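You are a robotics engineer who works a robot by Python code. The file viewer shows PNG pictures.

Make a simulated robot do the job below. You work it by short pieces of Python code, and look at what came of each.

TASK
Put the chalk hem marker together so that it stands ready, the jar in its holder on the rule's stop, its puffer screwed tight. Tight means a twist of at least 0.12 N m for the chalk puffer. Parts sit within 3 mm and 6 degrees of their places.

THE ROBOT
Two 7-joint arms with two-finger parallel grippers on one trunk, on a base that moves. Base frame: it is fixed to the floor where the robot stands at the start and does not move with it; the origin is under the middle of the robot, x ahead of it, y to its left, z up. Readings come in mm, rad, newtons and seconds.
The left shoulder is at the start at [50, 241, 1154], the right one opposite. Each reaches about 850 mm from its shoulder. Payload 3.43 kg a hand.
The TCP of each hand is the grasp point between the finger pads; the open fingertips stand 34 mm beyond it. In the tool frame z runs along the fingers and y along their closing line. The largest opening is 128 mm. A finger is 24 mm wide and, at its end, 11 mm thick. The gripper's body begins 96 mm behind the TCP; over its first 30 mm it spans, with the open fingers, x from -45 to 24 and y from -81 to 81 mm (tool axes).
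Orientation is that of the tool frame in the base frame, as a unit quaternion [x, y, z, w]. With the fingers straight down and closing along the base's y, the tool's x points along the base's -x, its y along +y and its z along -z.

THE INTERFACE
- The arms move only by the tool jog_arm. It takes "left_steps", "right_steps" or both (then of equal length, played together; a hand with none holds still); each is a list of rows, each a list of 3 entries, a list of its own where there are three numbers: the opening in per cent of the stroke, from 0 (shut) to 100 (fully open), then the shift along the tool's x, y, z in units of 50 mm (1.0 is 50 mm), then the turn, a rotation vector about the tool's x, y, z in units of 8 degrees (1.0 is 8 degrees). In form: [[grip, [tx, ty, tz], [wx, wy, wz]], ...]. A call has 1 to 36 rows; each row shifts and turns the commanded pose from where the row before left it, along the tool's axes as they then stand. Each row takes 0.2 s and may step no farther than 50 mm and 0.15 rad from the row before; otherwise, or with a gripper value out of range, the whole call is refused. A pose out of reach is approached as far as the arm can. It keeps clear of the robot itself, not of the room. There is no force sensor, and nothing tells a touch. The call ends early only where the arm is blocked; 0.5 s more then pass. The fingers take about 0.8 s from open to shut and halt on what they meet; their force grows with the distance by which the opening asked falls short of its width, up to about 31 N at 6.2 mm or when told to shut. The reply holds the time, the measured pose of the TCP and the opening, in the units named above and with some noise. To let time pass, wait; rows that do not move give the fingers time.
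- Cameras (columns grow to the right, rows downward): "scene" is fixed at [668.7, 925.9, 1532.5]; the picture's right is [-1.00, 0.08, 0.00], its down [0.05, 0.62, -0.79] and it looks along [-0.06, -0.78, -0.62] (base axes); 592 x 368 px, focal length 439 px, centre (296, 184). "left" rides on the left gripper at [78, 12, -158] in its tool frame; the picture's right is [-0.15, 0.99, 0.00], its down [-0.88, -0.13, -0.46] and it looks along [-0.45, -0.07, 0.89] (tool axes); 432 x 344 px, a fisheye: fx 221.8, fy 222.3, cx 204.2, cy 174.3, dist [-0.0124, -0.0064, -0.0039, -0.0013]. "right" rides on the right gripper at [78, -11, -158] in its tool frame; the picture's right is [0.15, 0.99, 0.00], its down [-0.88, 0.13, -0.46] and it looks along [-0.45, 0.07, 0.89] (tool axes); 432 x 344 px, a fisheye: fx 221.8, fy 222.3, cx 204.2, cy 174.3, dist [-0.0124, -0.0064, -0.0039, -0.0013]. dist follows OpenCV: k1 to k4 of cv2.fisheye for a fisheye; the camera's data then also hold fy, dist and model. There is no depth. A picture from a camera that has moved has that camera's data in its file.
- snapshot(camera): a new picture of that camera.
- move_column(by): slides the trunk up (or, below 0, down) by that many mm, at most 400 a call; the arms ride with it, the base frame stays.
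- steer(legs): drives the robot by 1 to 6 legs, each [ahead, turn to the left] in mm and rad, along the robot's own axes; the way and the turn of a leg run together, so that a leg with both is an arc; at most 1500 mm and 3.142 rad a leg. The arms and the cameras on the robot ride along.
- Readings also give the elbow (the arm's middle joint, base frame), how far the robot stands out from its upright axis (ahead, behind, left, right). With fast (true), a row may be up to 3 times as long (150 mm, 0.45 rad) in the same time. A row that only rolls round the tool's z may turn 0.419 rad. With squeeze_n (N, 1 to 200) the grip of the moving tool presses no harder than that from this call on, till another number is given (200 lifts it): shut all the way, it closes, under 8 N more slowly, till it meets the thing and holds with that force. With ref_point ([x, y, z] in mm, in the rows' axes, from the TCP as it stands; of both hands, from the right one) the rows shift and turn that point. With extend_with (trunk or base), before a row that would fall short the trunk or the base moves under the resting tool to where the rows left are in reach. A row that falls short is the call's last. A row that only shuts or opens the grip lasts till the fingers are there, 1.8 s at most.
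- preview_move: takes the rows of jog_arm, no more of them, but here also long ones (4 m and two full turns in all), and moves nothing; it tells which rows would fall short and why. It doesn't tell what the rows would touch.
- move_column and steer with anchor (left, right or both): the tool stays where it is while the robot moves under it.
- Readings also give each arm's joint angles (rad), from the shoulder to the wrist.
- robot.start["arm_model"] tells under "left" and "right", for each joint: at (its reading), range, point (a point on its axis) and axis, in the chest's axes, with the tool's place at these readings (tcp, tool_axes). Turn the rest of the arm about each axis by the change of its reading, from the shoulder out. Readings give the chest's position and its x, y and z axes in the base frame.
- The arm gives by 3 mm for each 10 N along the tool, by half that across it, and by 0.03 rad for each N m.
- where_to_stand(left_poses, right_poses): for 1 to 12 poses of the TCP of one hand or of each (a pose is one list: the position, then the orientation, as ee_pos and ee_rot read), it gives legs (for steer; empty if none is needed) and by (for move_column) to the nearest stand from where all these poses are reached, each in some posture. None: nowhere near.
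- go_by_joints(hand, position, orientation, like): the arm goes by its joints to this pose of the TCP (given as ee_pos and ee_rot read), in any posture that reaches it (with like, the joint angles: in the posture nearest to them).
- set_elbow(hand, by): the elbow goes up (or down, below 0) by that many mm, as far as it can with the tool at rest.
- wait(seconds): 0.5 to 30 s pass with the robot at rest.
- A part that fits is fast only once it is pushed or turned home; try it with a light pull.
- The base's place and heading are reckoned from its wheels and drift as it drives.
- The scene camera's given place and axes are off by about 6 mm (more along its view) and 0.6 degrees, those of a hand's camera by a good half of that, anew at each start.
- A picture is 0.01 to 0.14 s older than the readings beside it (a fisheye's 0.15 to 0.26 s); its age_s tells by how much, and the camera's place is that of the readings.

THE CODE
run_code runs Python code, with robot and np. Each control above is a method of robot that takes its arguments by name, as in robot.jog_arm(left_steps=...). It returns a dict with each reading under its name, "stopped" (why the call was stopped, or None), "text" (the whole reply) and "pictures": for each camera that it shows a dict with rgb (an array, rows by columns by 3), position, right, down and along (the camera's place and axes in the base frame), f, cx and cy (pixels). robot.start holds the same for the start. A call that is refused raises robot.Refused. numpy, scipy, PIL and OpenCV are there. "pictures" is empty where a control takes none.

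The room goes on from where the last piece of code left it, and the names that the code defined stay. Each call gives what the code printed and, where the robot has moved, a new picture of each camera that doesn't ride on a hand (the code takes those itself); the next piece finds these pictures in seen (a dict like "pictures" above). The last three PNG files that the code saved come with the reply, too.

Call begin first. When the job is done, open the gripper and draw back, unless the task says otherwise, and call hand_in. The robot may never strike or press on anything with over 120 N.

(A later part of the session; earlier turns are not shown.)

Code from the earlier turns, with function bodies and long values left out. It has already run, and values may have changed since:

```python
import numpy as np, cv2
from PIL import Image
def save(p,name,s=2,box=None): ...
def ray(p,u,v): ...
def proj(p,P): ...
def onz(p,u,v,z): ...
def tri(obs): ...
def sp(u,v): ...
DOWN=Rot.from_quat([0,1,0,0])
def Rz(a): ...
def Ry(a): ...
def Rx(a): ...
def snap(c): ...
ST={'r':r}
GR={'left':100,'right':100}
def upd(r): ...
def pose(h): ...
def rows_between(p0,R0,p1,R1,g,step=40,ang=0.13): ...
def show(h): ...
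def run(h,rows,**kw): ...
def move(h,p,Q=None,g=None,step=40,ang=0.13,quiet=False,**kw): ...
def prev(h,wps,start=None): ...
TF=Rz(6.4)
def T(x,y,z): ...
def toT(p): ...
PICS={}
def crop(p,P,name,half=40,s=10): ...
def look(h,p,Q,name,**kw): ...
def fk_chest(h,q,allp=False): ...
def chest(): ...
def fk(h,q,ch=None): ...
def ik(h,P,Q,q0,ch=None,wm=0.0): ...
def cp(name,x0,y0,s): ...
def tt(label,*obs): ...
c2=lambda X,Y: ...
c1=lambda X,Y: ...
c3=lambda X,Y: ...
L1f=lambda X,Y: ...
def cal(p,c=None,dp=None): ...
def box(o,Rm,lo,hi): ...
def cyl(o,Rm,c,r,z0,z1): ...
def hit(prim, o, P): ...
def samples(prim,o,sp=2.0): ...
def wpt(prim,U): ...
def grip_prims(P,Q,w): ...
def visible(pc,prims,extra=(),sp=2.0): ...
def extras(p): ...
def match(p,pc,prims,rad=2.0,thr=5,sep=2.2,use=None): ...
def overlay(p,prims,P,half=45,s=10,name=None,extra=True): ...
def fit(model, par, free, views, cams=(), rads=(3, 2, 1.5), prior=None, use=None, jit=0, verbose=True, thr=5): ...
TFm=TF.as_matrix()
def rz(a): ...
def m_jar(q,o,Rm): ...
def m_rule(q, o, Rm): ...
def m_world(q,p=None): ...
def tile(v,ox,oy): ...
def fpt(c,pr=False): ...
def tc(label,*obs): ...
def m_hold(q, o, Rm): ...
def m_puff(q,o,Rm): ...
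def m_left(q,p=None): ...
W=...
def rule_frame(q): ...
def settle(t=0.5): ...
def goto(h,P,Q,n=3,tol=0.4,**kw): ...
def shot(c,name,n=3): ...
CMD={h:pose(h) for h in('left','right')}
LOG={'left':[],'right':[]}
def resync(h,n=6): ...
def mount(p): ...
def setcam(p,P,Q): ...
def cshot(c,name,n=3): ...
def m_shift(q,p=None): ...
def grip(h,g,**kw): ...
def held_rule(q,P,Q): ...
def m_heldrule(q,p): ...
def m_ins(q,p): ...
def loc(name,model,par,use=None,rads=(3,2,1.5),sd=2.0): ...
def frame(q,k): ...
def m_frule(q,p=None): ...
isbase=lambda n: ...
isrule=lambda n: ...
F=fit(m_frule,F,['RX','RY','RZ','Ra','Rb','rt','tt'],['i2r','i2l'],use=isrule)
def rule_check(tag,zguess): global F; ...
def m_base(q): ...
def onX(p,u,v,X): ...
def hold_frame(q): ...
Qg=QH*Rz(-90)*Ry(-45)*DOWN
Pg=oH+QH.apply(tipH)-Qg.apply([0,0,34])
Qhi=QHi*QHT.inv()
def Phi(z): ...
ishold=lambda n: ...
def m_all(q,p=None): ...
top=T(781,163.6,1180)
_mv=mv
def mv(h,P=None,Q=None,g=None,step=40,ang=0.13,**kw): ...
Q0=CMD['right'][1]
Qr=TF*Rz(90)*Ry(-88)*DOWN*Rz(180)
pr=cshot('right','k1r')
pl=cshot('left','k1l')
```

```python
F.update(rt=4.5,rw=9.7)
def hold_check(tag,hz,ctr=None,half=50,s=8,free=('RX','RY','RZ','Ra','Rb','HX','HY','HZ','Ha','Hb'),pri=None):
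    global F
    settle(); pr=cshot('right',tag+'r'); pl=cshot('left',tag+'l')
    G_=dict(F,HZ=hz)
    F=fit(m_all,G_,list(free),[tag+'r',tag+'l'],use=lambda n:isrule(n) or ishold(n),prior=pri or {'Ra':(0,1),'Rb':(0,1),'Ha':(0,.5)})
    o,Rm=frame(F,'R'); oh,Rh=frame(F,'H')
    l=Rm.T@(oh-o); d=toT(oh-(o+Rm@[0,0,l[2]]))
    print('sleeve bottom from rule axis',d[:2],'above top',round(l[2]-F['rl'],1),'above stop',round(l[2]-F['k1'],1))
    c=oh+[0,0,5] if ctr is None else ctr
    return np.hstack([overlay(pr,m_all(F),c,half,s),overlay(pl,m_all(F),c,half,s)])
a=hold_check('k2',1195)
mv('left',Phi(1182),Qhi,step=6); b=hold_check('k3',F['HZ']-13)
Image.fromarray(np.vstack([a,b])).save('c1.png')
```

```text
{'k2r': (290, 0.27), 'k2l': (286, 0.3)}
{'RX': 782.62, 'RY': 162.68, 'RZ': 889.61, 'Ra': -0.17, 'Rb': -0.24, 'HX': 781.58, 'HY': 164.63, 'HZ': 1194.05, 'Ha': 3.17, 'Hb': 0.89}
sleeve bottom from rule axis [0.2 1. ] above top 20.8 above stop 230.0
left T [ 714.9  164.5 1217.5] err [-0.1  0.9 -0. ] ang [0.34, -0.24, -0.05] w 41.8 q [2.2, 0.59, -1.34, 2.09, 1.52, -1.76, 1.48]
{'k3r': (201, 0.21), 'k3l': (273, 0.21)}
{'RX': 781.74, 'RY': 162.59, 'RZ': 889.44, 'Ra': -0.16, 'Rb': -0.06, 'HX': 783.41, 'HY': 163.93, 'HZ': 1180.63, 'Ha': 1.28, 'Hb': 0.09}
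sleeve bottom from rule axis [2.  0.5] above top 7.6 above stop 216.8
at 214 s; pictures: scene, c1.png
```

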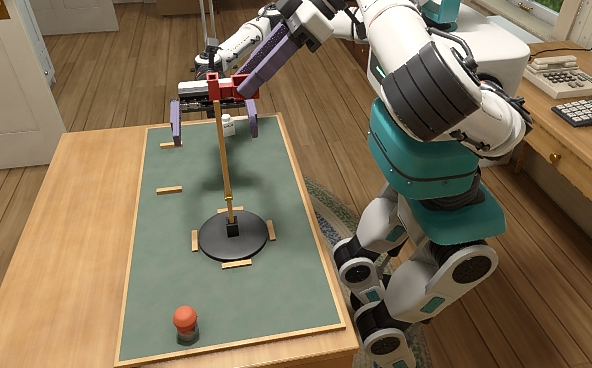

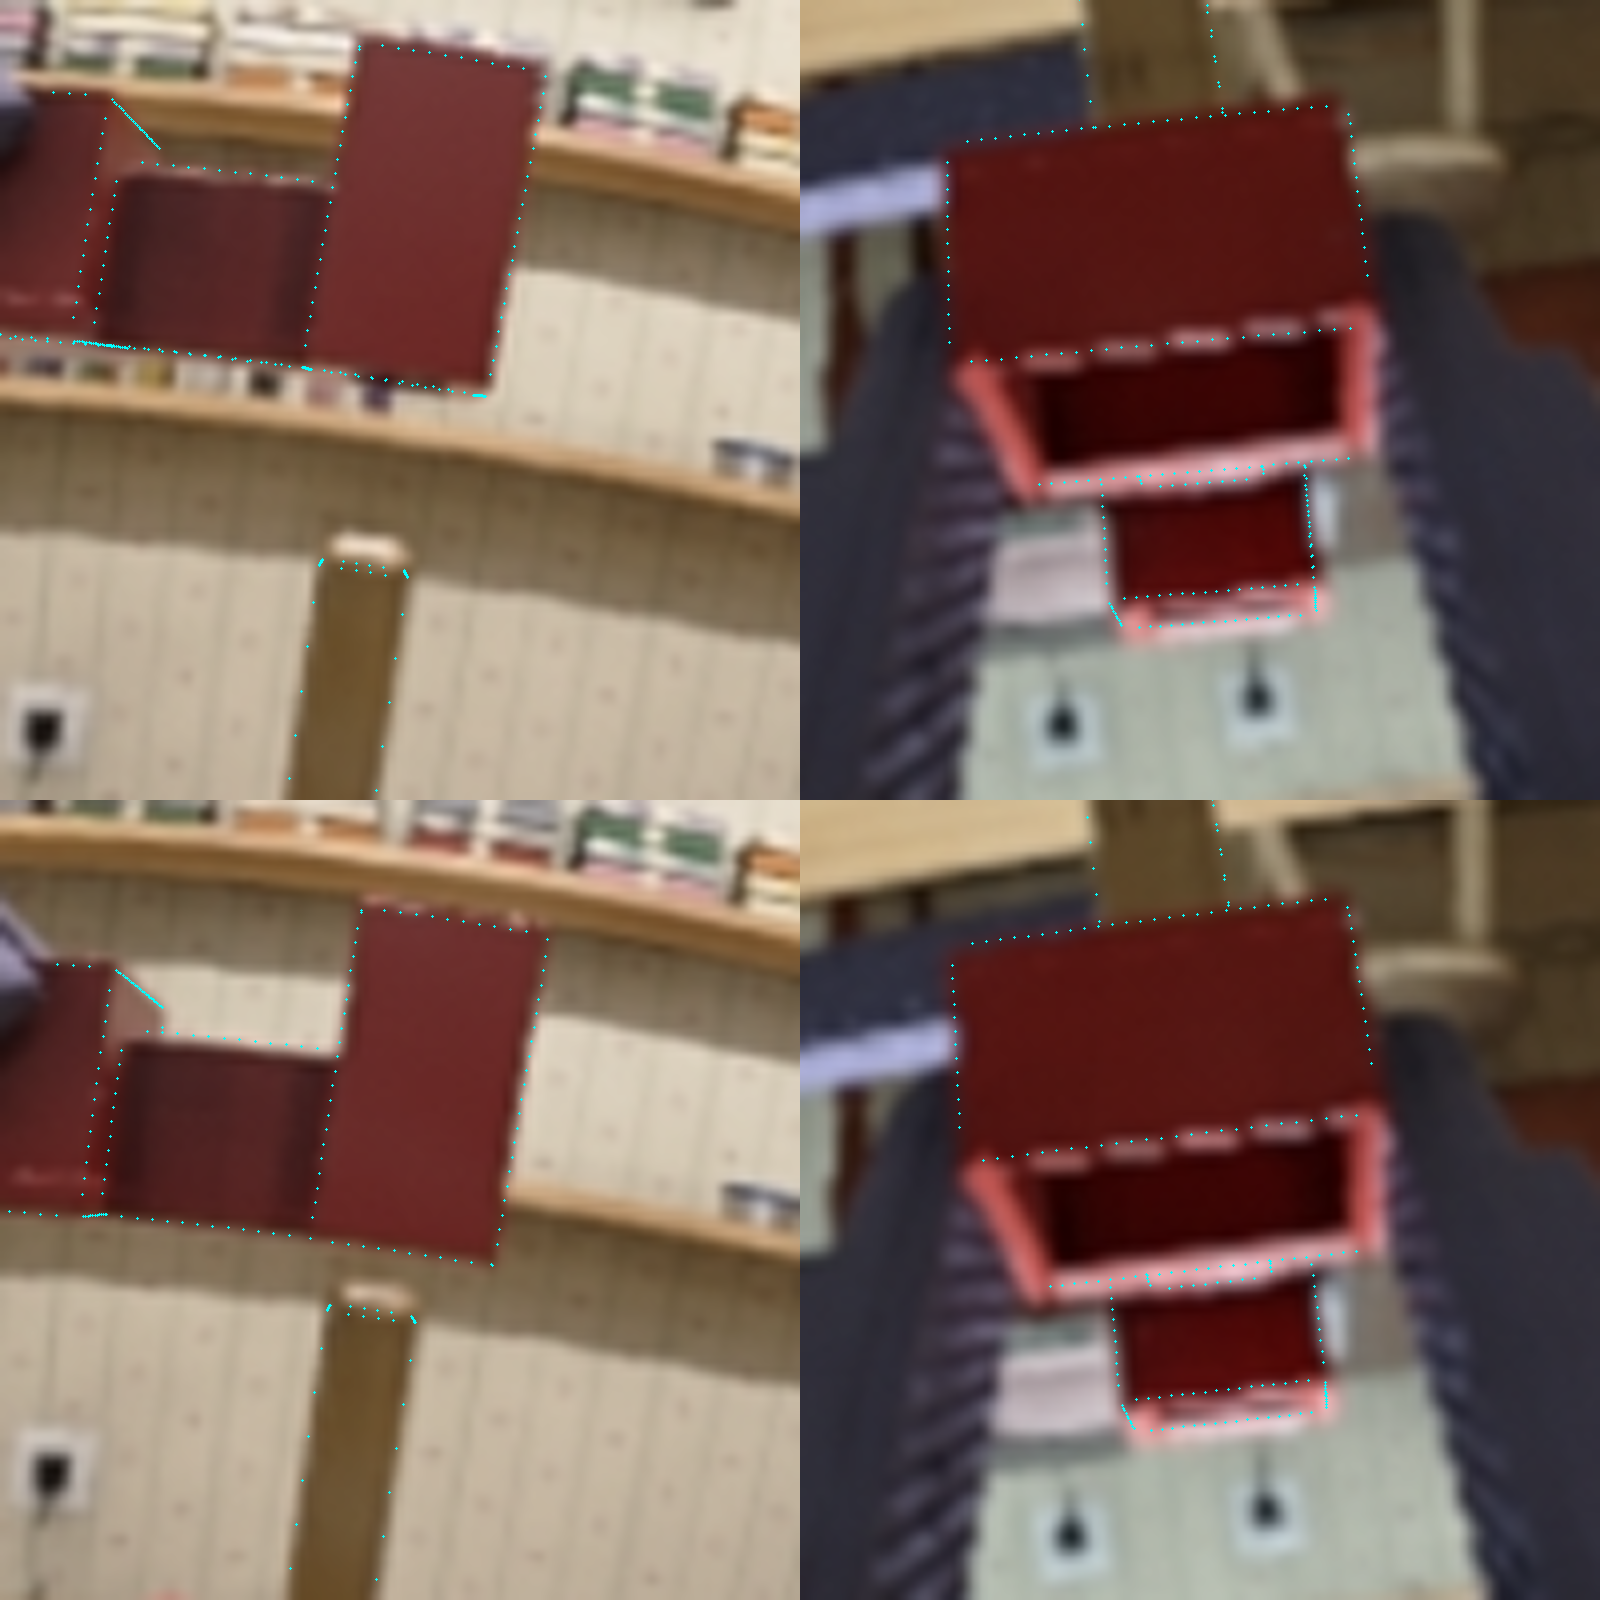

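```python
off=T(-1.8,-0.5,0)
F.update(Ha=0)
mv('left',Phi(1179)+off,Qhi,step=3); a=hold_check('k4',F['HZ']-3,free=('RX','RY','Ra','Rb','HX','HY','HZ','Hb'))
Image.fromarray(a).save('c1.png')
```

```text
left T [ 711.7  162.2 1214.2] err [-1.4 -0.9 -0.3] ang [0.34, -0.24, -0.05] w 41.8 q [2.2, 0.59, -1.34, 2.1, 1.52, -1.76, 1.49]
{'k4r': (203, 0.32), 'k4l': (277, 0.28)}
{'RX': 781.39, 'RY': 162.42, 'Ra': -0.23, 'Rb': 0.03, 'HX': 781.03, 'HY': 162.99, 'HZ': 1178.05, 'Hb': 0.64}
sleeve bottom from rule axis [-0.5 -0.6] above top 5.0 above stop 214.2
at 215 s; pictures: scene, c1.png
```

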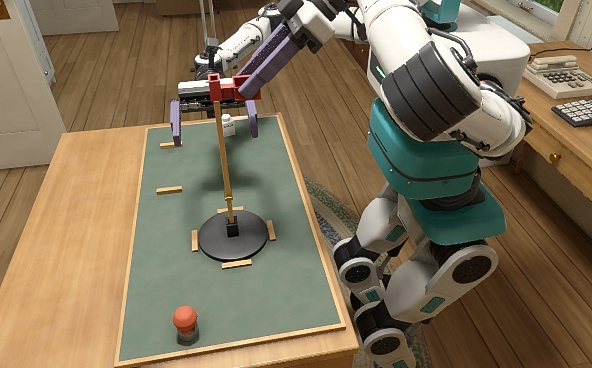

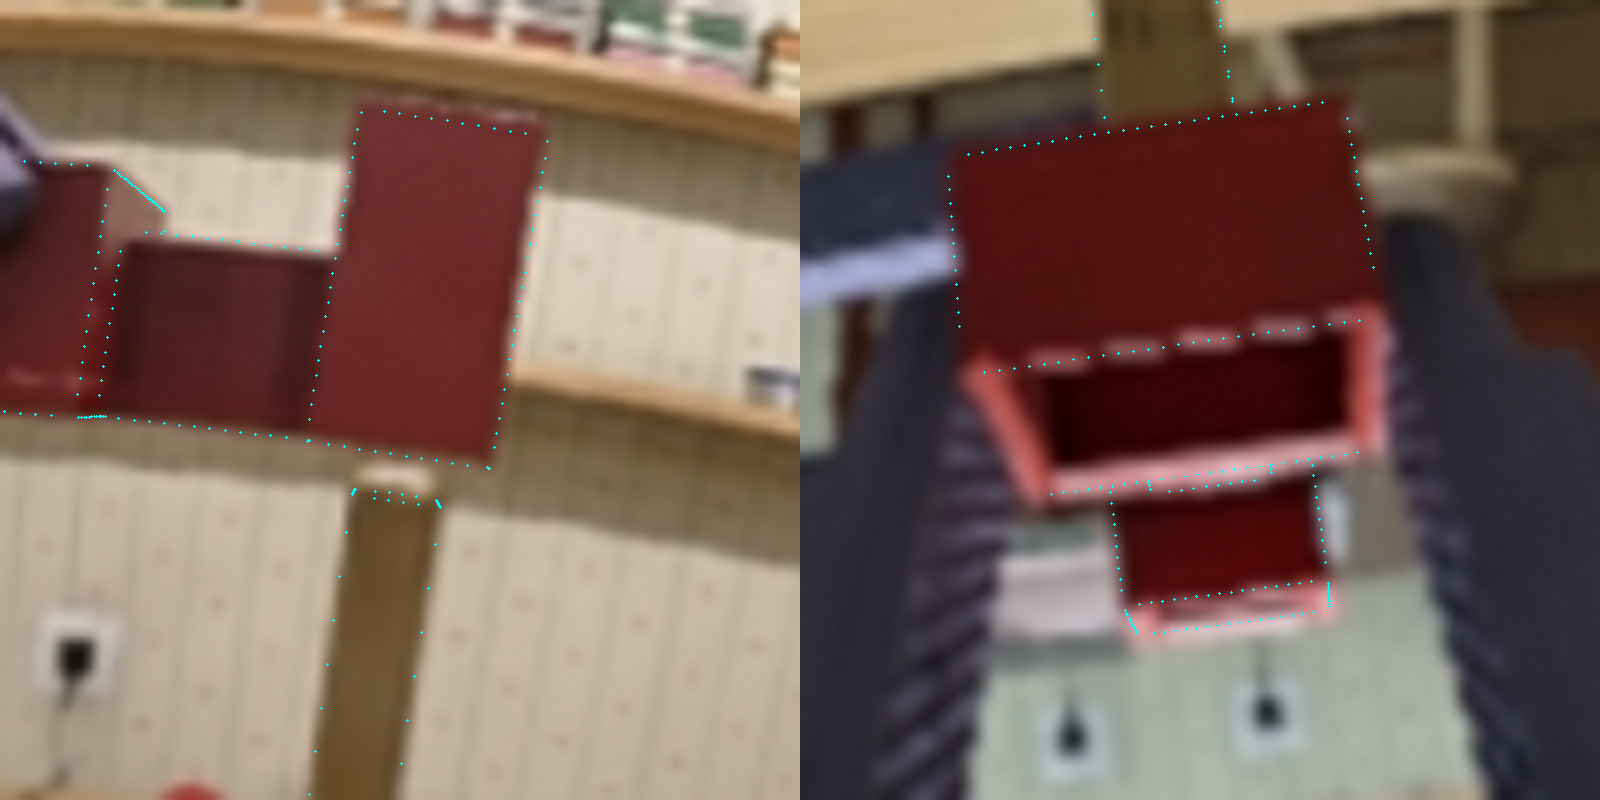

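```python
off=T(-1.5,-0.1,0); fr=('RX','RY','Ra','Rb','HX','HY','HZ','Hb')
mv('left',Phi(1171)+off,Qhi,step=1.5); a=hold_check('k5',F['HZ']-8,free=fr)
if LOG['left'][-1][2]<2.5:
    mv('left',Phi(1160)+off,Qhi,step=2); b=hold_check('k6',F['HZ']-11,free=fr); a=np.vstack([a,b])
Image.fromarray(a).save('c1.png')
```

```text
left T [ 712.2  163.8 1207. ] err [-1.3  0.3  0.5] ang [0.34, -0.24, -0.05] w 41.8 q [2.19, 0.6, -1.36, 2.13, 1.51, -1.74, 1.51]
{'k5r': (176, 0.29), 'k5l': (251, 0.22)}
{'RX': 782.33, 'RY': 162.33, 'Ra': -0.22, 'Rb': -0.19, 'HX': 781.51, 'HY': 163.49, 'HZ': 1170.03, 'Hb': -0.19}
sleeve bottom from rule axis [0.1 0.1] above top -3.0 above stop 206.2
left T [ 710.9  163.8 1196.4] err [-2.6  0.3  0.9] ang [0.34, -0.24, -0.05] w 41.7 q [2.17, 0.6, -1.37, 2.16, 1.49, -1.74, 1.53]
{'k6r': (186, 0.35), 'k6l': (240, 0.2)}
{'RX': 781.74, 'RY': 162.44, 'Ra': -0.21, 'Rb': -0.1, 'HX': 781.3, 'HY': 163.58, 'HZ': 1159.03, 'Hb': -0.08}
sleeve bottom from rule axis [0.  0.2] above top -14.0 above stop 195.2
at 219 s; pictures: scene, c1.png
```

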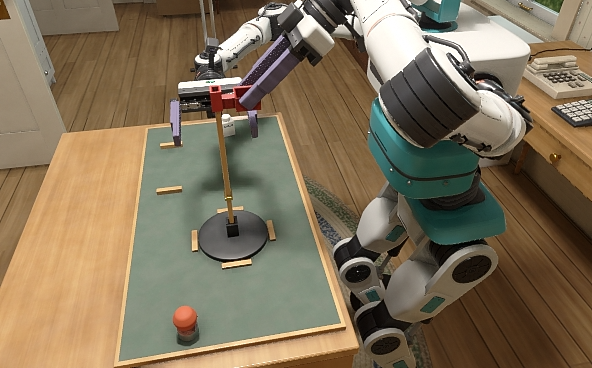

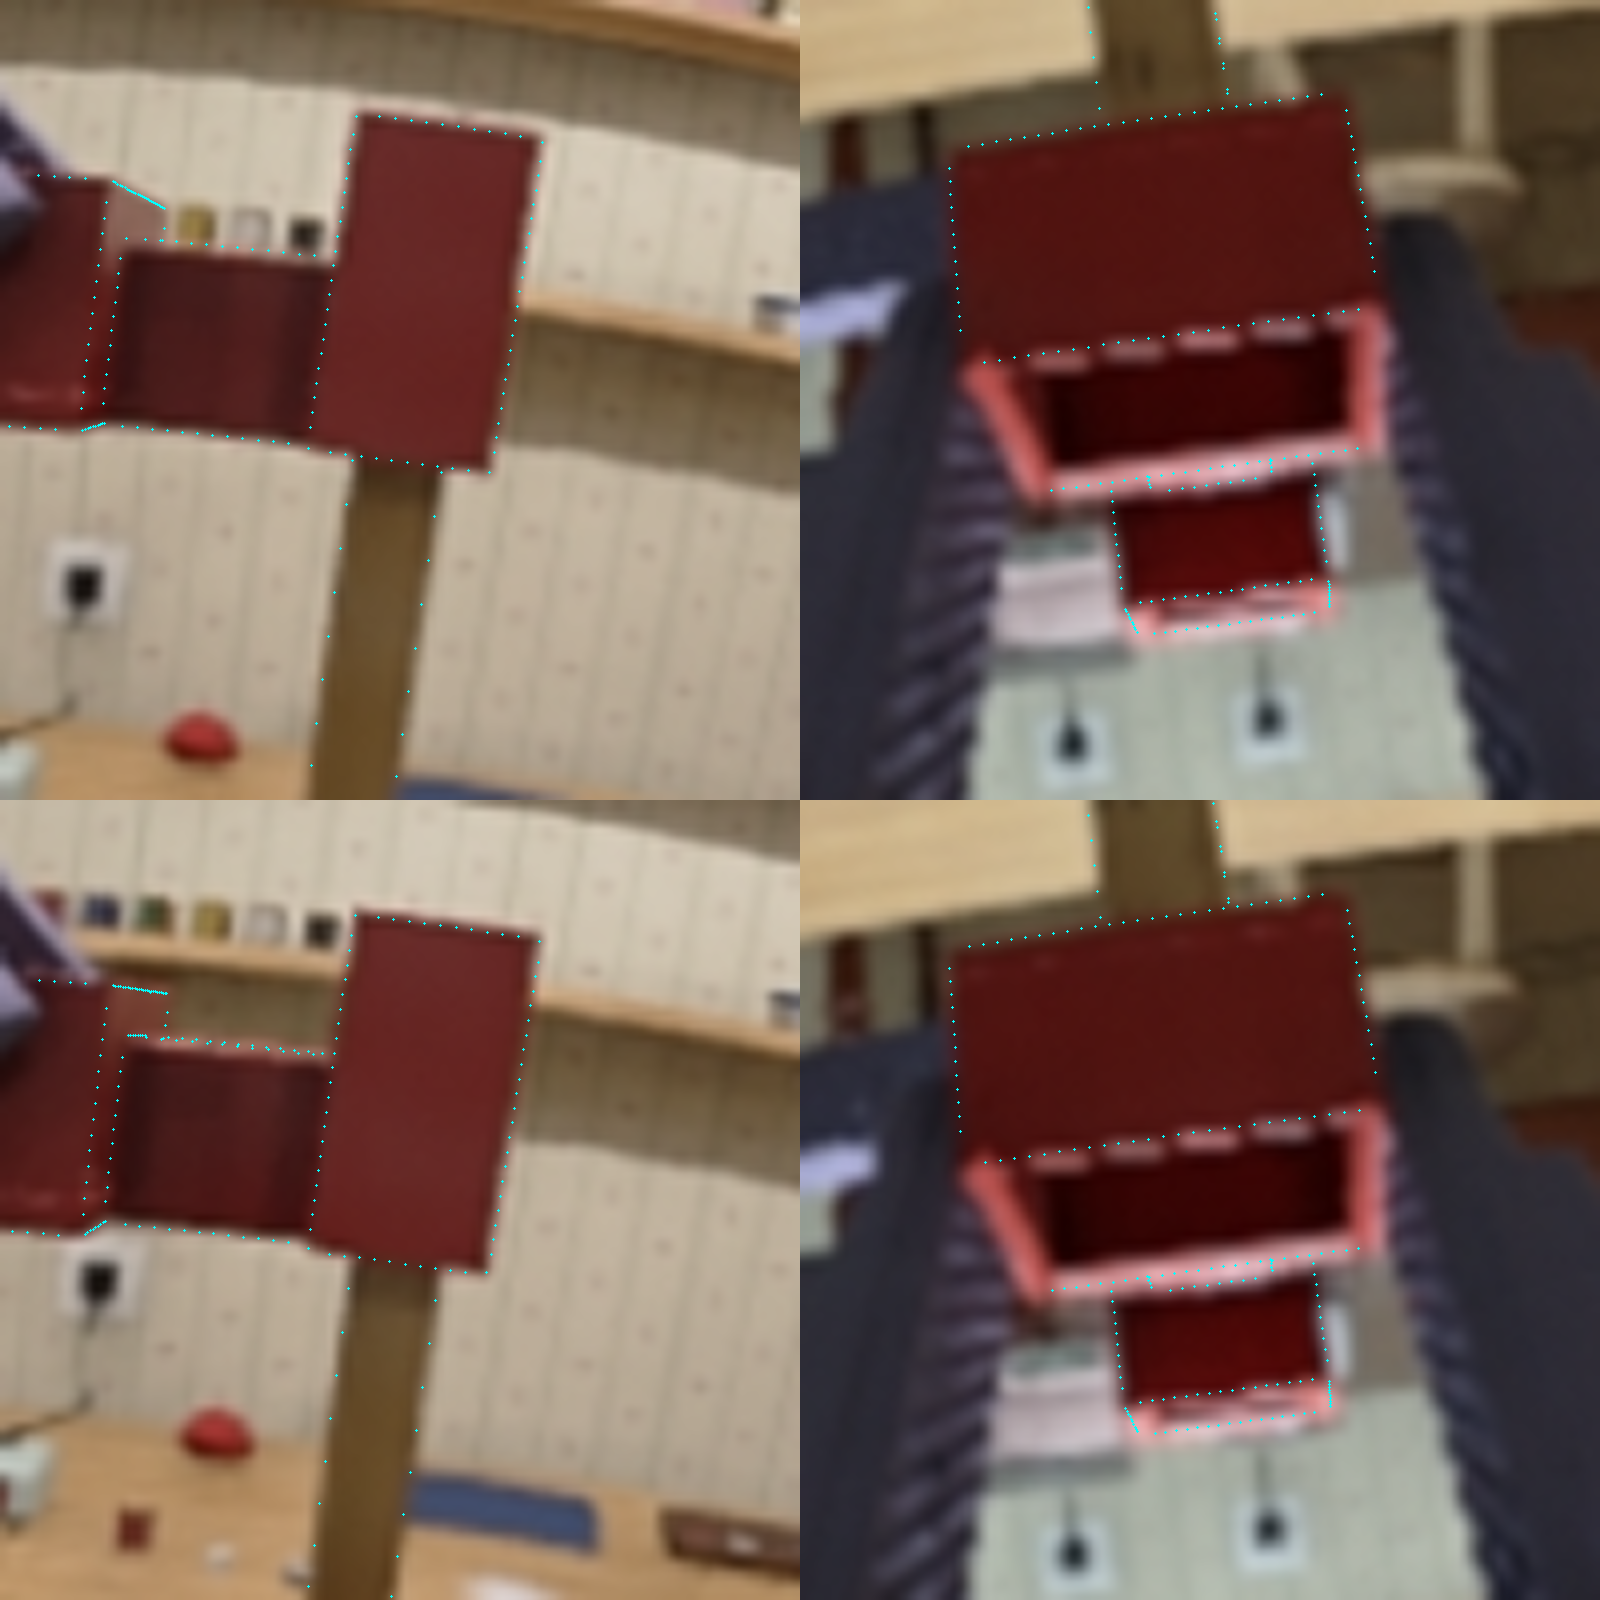

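```python
mv('left',Phi(1145)+off,Qhi,step=3)
mv('right',T(795,35,1100),Qr,step=25)
Qr2=TF*Rz(90)*Ry(-70)*DOWN*Rz(180)
mv('right',T(800,45,955),Qr2,step=30); print(toT(ST['r']['right_elbow']))
for z in [1120,1090,1060,1030,1000,980]:
    mv('left',Phi(z)+off,Qhi,step=6)
    e=LOG['left'][-1]
    if e[2]>3: print('held up'); break
settle(); pr=cshot('right','k7r'); save(pr,'r.png',2.5)
```

```text
left T [ 711.3  163.1 1180.6] err [-2.1 -0.4  0.1] ang [0.34, -0.24, -0.05] w 41.7 q [2.15, 0.61, -1.39, 2.19, 1.46, -1.72, 1.56]
right T [ 794.5   32.6 1100.8] err [-0.5 -2.4  0.8] ang [-0.06, 0.12, 0.25] w 128.3 q [1.43, 0.81, -1.5, 1.57, -0.12, 0.82, -1.58]
right T [799.   42.  955.7] err [-1.  -3.   0.7] ang [0.21, -0.03, 0.41] w 128.3 q [1.42, 0.71, -1.72, 1.48, -0.32, 0.76, -1.59]
[ 581.7 -368.8 1112.7]
left T [ 711.2  165.4 1157.2] err [-2.3  1.9  1.7] ang [0.34, -0.24, -0.05] w 41.7 q [2.11, 0.62, -1.42, 2.25, 1.41, -1.7, 1.6]
left T [ 712.2  164.4 1127.1] err [-1.3  0.9  1.6] ang [0.38, -0.24, -0.16] w 41.7 q [2.06, 0.62, -1.47, 2.31, 1.34, -1.68, 1.66]
left T [ 711.9  164.2 1096.6] err [-1.5  0.7  1.1] ang [0.38, -0.24, -0.16] w 41.7 q [2.02, 0.62, -1.53, 2.36, 1.26, -1.66, 1.71]
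left T [ 711.9  165.2 1065.8] err [-1.5  1.7  0.3] ang [0.34, -0.24, -0.05] w 41.7 q [1.96, 0.61, -1.58, 2.4, 1.17, -1.65, 1.77]
left T [ 712.1  163.5 1038.5] err [-1.4  0.   3. ] ang [0.34, -0.24, -0.05] w 41.7 q [1.9, 0.6, -1.64, 2.42, 1.07, -1.64, 1.81]
left T [ 711.8  163.8 1018.3] err [-1.7  0.3  2.8] ang [0.34, -0.24, -0.05] w 41.7 q [1.87, 0.6, -1.7, 2.43, 1.0, -1.62, 1.84]
at 231 s; pictures: scene, r.png
```

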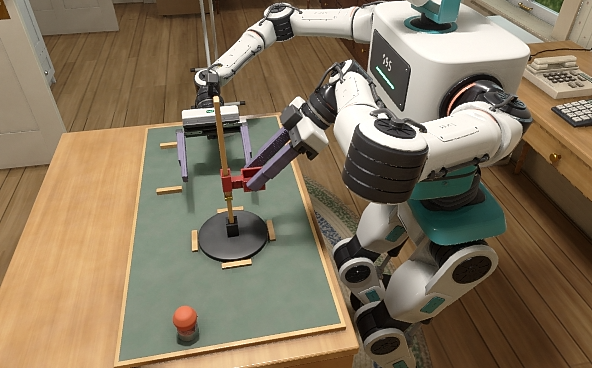

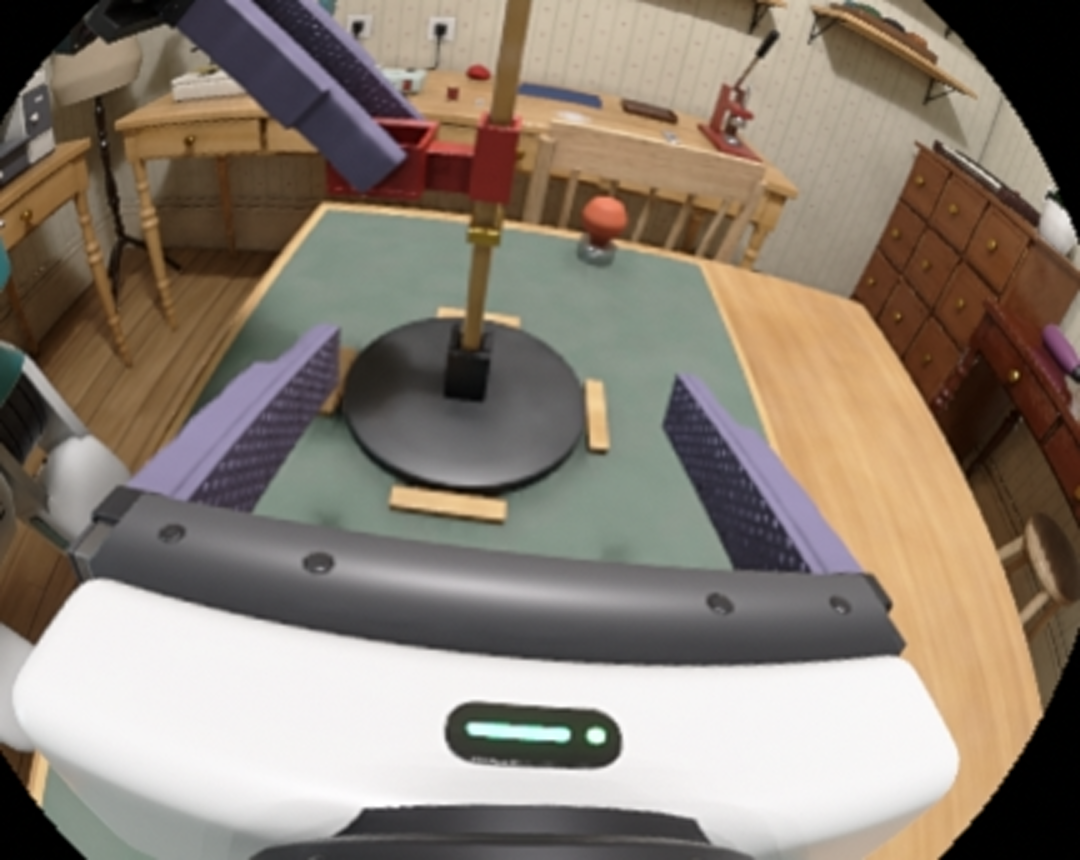

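```python
Qr2=TF*Rz(90)*Ry(-75)*DOWN*Rz(180)
mv('right',T(800,95,925),Qr2,step=20)
def hold_check2(tag,hz,free=('RX','RY','RZ','Ra','Rb','HX','HY','HZ','Hb')):
    global F
    settle(); pr=cshot('right',tag+'r'); pl=cshot('left',tag+'l')
    G_=dict(F,HZ=hz)
    loc(tag+'r',m_all,G_,use=isbase); loc(tag+'l',m_all,G_,use=isbase)
    F=fit(m_all,G_,list(free),[tag+'r',tag+'l'],use=lambda n:isrule(n) or ishold(n),prior={'Ra':(0,1),'Rb':(0,1),'RZ':(891.4,0.3)})
    o,Rm=frame(F,'R'); oh,Rh=frame(F,'H'); l=Rm.T@(oh-o); print('above stop',round(l[2]-F['k1'],1))
    return np.hstack([overlay(pr,m_all(F),oh+T(-20,0,-10),55,7),overlay(pl,m_all(F),oh+T(-20,0,-10),55,7)])
F.update(RX=780.7,RY=163.6,RZ=891.4,Ra=0,Rb=0)
a=hold_check2('k8',981.5)
mv('left',Phi(968)+off,Qhi,step=3); b=hold_check2('k9',F['HZ']-12)
Image.fromarray(np.vstack([a,b])).save('c1.png')
```

```text
right T [799.9  95.6 926.7] err [-0.1  0.6  1.7] ang [-0.13, 0.14, 0.35] w 128.3 q [1.3, 0.57, -1.68, 1.39, -0.26, 0.7, -1.71]
k8r camera moved by [0.2, -0.88, 0.42]
k8l camera moved by [-1.39, 0.31, 2.66]
{'k8r': (290, 0.27), 'k8l': (152, 0.48)}
{'RX': 781.2, 'RY': 163.51, 'RZ': 891.8, 'Ra': -0.37, 'Rb': 0.22, 'HX': 781.38, 'HY': 163.78, 'HZ': 981.26, 'Hb': 0.12}
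above stop 15.0
left T [ 711.   163.6 1005.9] err [-2.5  0.1  2.4] ang [0.38, -0.24, -0.16] w 41.7 q [1.84, 0.59, -1.73, 2.44, 0.95, -1.63, 1.87]
k9r camera moved by [0.2, -1.09, 0.45]
k9l camera moved by [-2.16, -0.32, 2.42]
{'k9r': (280, 0.37), 'k9l': (149, 0.66)}
{'RX': 781.05, 'RY': 163.42, 'RZ': 891.35, 'Ra': -0.09, 'Rb': -0.13, 'HX': 780.2, 'HY': 163.23, 'HZ': 968.99, 'Hb': 0.96}
above stop 3.2
at 235 s; pictures: scene, c1.png
```

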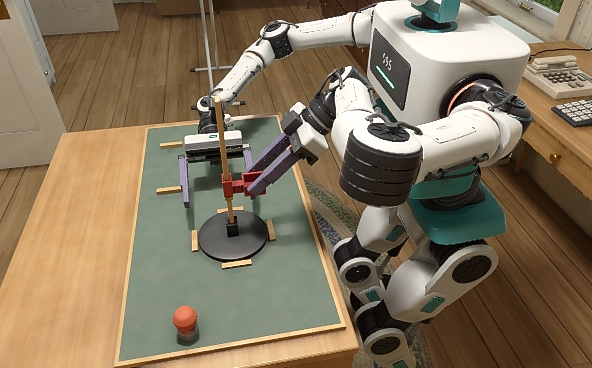

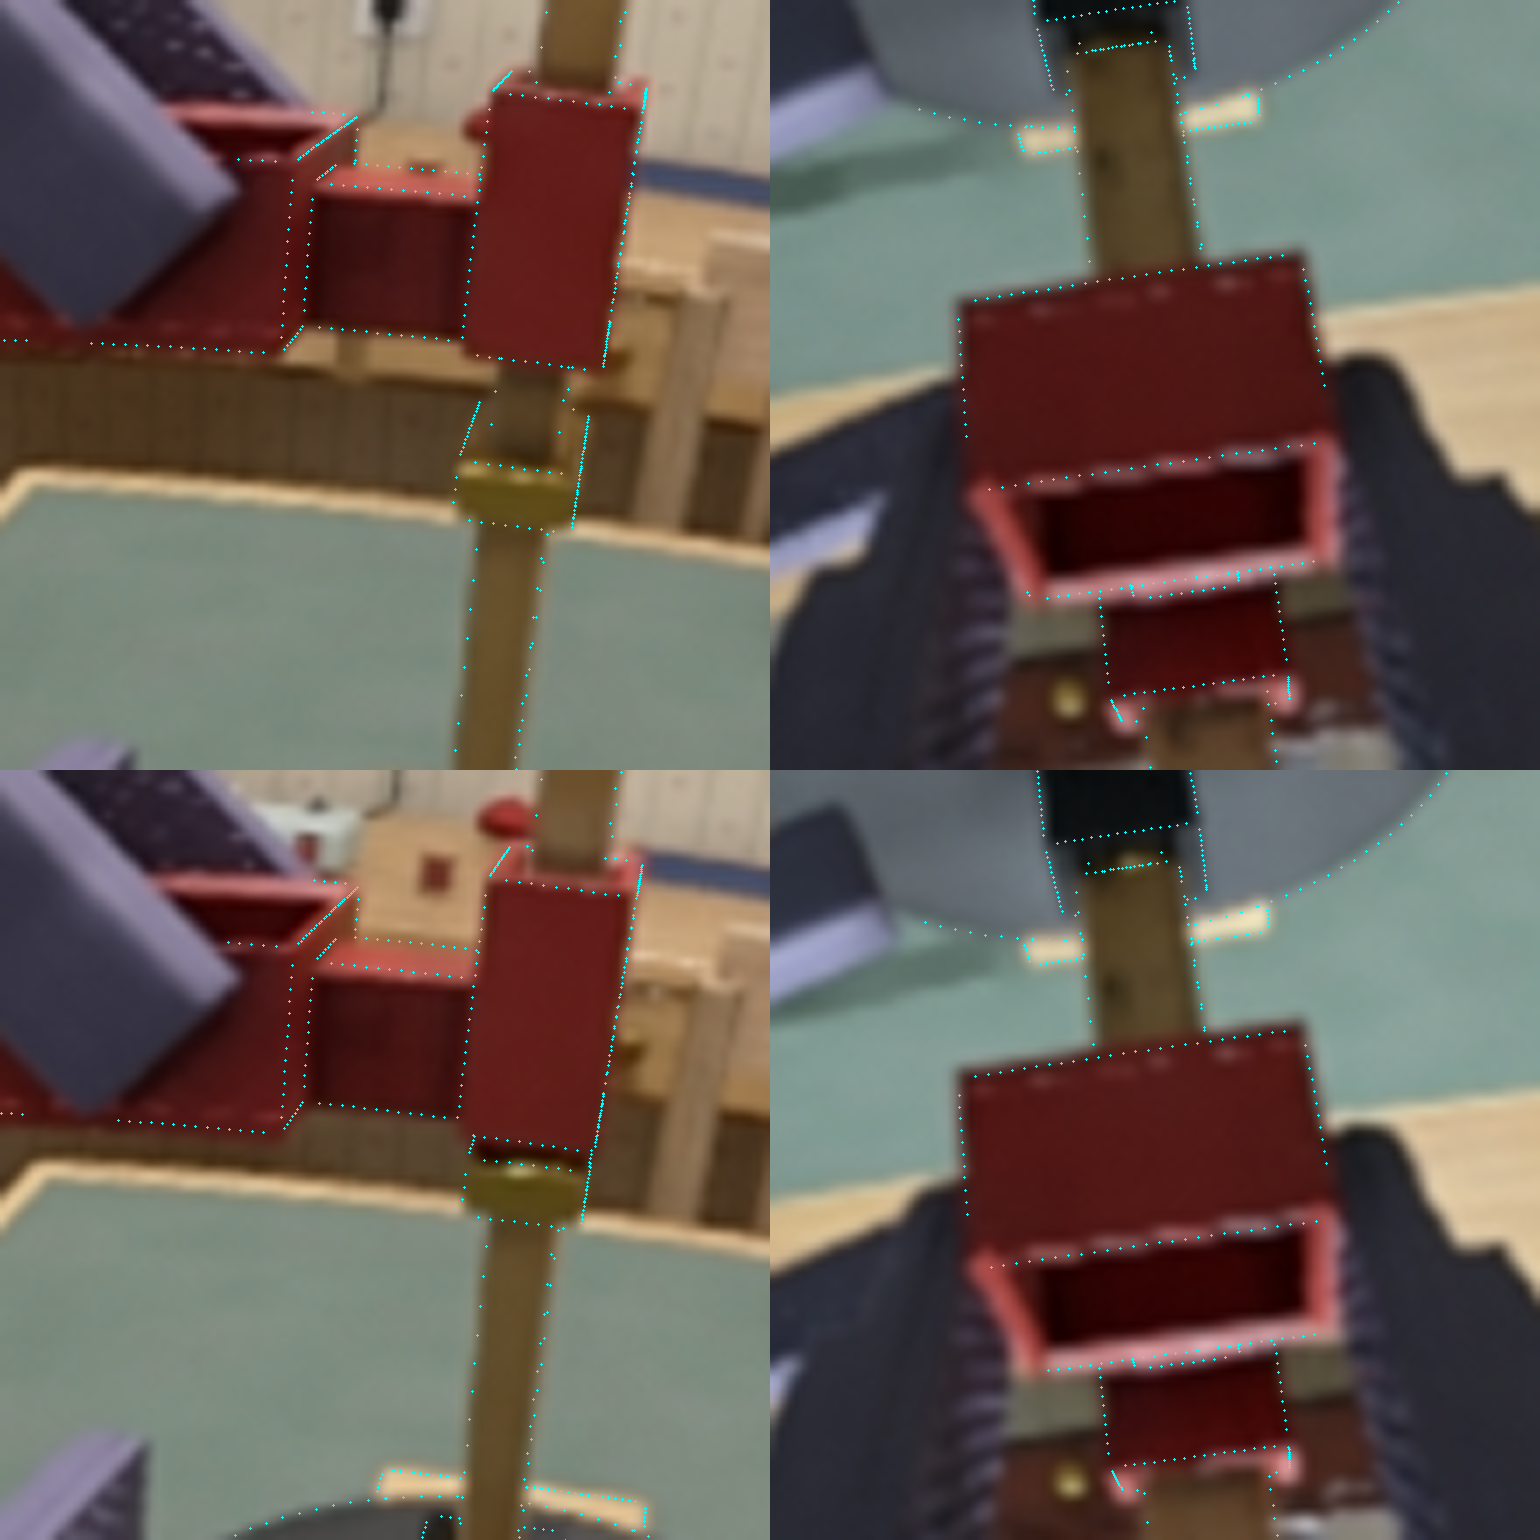

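```python
mv('left',Phi(964.3)+off+T(0.4,0,0),Qhi,step=1.2); a=hold_check2('k10',965.8)
grip('left',35); grip('left',55)
b=hold_check2('k11',965.8)
Image.fromarray(np.vstack([a,b])).save('c1.png')
```

```text
left T [ 712.5  163.6 1003.1] err [-1.4  0.1  3.3] ang [0.22, -0.49, -0.1] w 41.7 q [1.83, 0.59, -1.74, 2.44, 0.93, -1.62, 1.87]
k10r camera moved by [0.04, -1.22, 0.57]
k10l camera moved by [-1.85, 0.49, 3.55]
{'k10r': (232, 0.26), 'k10l': (123, 0.45)}
{'RX': 781.09, 'RY': 163.61, 'RZ': 891.97, 'Ra': -0.38, 'Rb': 0.03, 'HX': 781.02, 'HY': 164.02, 'HZ': 966.22, 'Hb': 0.03}
above stop -0.2
left width 44.8
left width 70.8
k11r camera moved by [0.14, -1.07, 0.47]
k11l camera moved by [-2.48, 0.75, 1.86]
{'k11r': (262, 0.29), 'k11l': (191, 0.56)}
{'RX': 781.04, 'RY': 163.58, 'RZ': 891.97, 'Ra': -0.25, 'Rb': -0.22, 'HX': 780.42, 'HY': 163.99, 'HZ': 966.13, 'Hb': 0.08}
above stop -0.3
at 239 s; pictures: scene, c1.png
```

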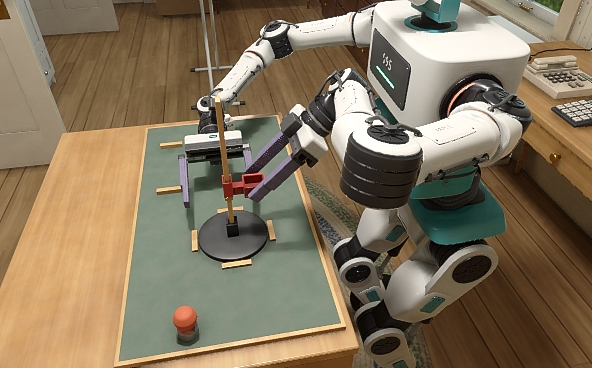

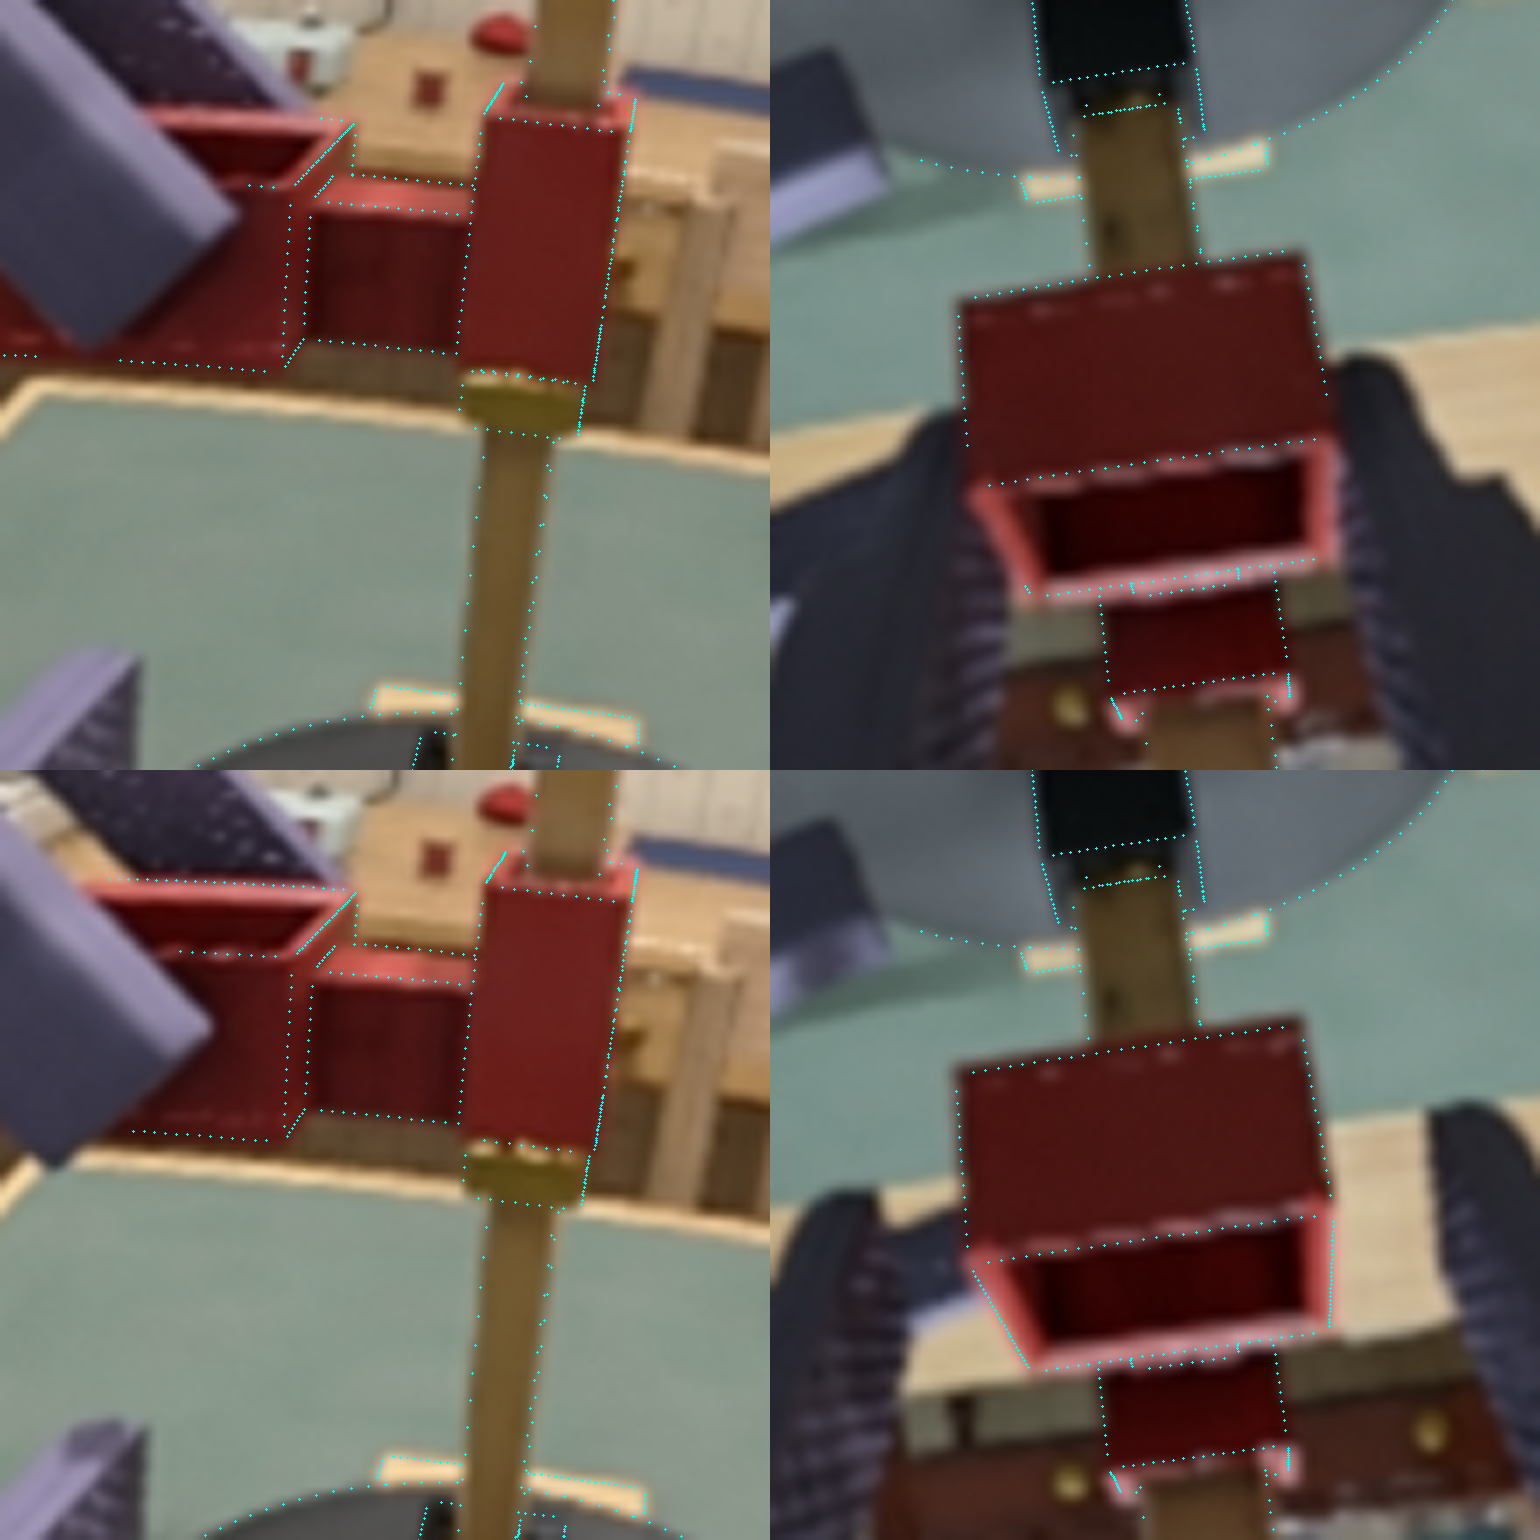

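```python
mv('left',CMD['left'][0]+T(-5,0,45),step=12)
mv('left',T(700,163.6,1200),Qhi); mv('left',T(700,300,1200),Qhi)
mv('left',T(730,340,1120),TF*Rz(-60)*Ry(-45)*DOWN)
mv('left',T(730,290,1030),TF*Rz(-90)*Ry(-55)*DOWN)
mv('right',T(800,20,960),Qr2,step=25)
mv('right',T(790,-60,1040),TF*Rz(90)*Ry(-45)*DOWN*Rz(180))
def jar_frame(q): return TFm@np.array([q['jx'],q['jy'],q['z0']]),TF*Rz(q['jyaw'])
oJ,QJ=jar_frame(W)
Qj=QJ*Ry(-35)*DOWN
Pj=oJ+QJ.apply([3,0,32])-Qj.apply([0,0,34])
print(toT(Pj))
print(prev('right',[(T(790,-150,1040),TF*Rz(-60)*DOWN),(Pj+[0,0,100],Qj),(Pj,Qj)],CMD['right']))
print(prev('right',[(T(790,-150,1040),TF*Rz(-60)*DOWN),(Pj+[0,0,100],Qj),(Pj,Qj),(Pj+[0,0,150],Qj),(T(710,163,1080),TF*Ry(-35)*DOWN),(T(710,163,1030),TF*Ry(-35)*DOWN)],CMD['right']))
```

```text
left T [ 707.9  164.5 1047.4] err [-0.9  1.   2.6] ang [0.34, -0.14, -0.05] w 70.8 q [1.93, 0.6, -1.63, 2.42, 1.12, -1.64, 1.81]
left T [ 696.6  165.3 1200.9] err [-3.4  1.7  0.9] ang [0.26, 0.23, -0.09] w 70.8 q [2.19, 0.6, -1.34, 2.17, 1.54, -1.77, 1.55]
left T [ 698.3  299.3 1200.4] err [-1.7 -0.7  0.4] ang [0.22, -0.02, -0.35] w 70.8 q [2.13, 1.1, -1.26, 2.29, 1.57, -1.72, 1.17]
left T [ 729.7  340.4 1121.1] err [-0.3  0.4  1.1] ang [-0.29, -0.2, -0.13] w 70.8 q [1.7, 1.44, -1.28, 1.92, 2.13, -1.27, -0.52]
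left T [ 728.2  291.5 1032.1] err [-1.8  1.5  2.1] ang [-0.03, -0.19, -0.09] w 70.8 q [1.43, 1.27, -1.38, 1.7, 2.44, -1.26, -1.26]
right T [798.5  18.2 962.3] err [-1.5 -1.8  2.3] ang [-0.19, 0.07, 0.18] w 128.3 q [1.35, 0.77, -1.65, 1.46, -0.27, 0.83, -1.67]
right T [ 790.9  -59.5 1041.2] err [0.9 0.5 1.2] ang [0.15, 0.22, -0.16] w 128.3 q [1.96, 0.83, -1.96, 1.57, -0.62, 1.04, -1.12]
[ 746.4 -262.5  902.7]
every row is in reach
every row is in reach
at 250 s; pictures: scene
```

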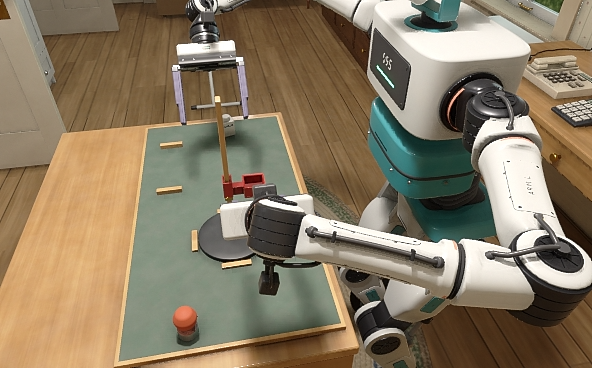

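```python
Pj=oJ+QJ.apply([3,0,33])-Qj.apply([0,0,34])
mv('right',T(790,-150,1040),TF*Rz(-60)*DOWN,g=55)
mv('right',Pj+[0,0,100],Qj); mv('right',Pj+[0,0,60],Qj); mv('right',Pj+[0,0,35],Qj,step=15)
resync('right',4); mv('right',Pj+[0,0,35],Qj); settle()
p=cshot('right','jg1'); isjar=lambda n:n in('jar','neck')
Wj=fit(m_world,W,['jx','jy','jyaw','jh','nh','jw','nr'],['jg1','j1','j2'],rads=(3,2,1.5),use=isjar,jit=0.7)
Wj2=fit(m_world,Wj,['jx','jy','jyaw'],['jg1'],rads=(3,2,1.5),use=isjar)
overlay(p,m_world(Wj2),oJ+[0,0,50],80,6,'c1.png');
```

```text
right T [ 790.7 -150.2 1041.4] err [ 0.7 -0.2  1.4] ang [-0.13, 0.22, 0.37] w 70.4 q [2.19, 0.59, -2.11, 1.5, -1.05, 1.47, -1.35]
right T [ 748.2 -262.3 1002.4] err [ 1.8  0.1 -1.3] ang [0.19, 0.17, 0.2] w 70.4 q [2.28, 1.45, -2.16, 2.22, -1.74, 1.08, -2.58]
right T [ 748.1 -262.8  964.3] err [ 1.7 -0.4  0.6] ang [0.08, 0.16, 0.17] w 70.4 q [2.18, 1.46, -2.2, 2.24, -1.86, 0.98, -2.54]
right T [ 748.2 -262.4  937.9] err [ 1.8  0.  -0.8] ang [0.23, 0.17, 0.09] w 70.4 q [2.12, 1.45, -2.23, 2.23, -1.94, 0.92, -2.51]
resync right [ 1.5 -0.1 -0. ] [0.09, 0.18, 0.21]
right T [ 746.7 -264.2  938.9] err [ 0.3 -1.7  0.2] ang [0.04, -0.31, 0.02] w 70.4 q [2.12, 1.46, -2.23, 2.24, -1.95, 0.92, -2.51]
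{'jg1': (155, 0.19), 'j1': (145, 0.25), 'j2': (196, 0.18)}
{'jx': 762.86, 'jy': -258.34, 'jyaw': 15.05, 'jh': 43.84, 'nh': 54.94, 'jw': 17.9, 'nr': 12.13}
{'jg1': [0.2, -0.4, -0.7], 'j1': [0.3, 0.3, 0.5], 'j2': [-0.7, 0.0, -1.1]}
{'jg1': (155, 0.2)}
{'jx': 763.45, 'jy': -257.69, 'jyaw': 15.29}
c1.png origin 124 54 scale 6
at 258 s; pictures: scene, c1.png
```

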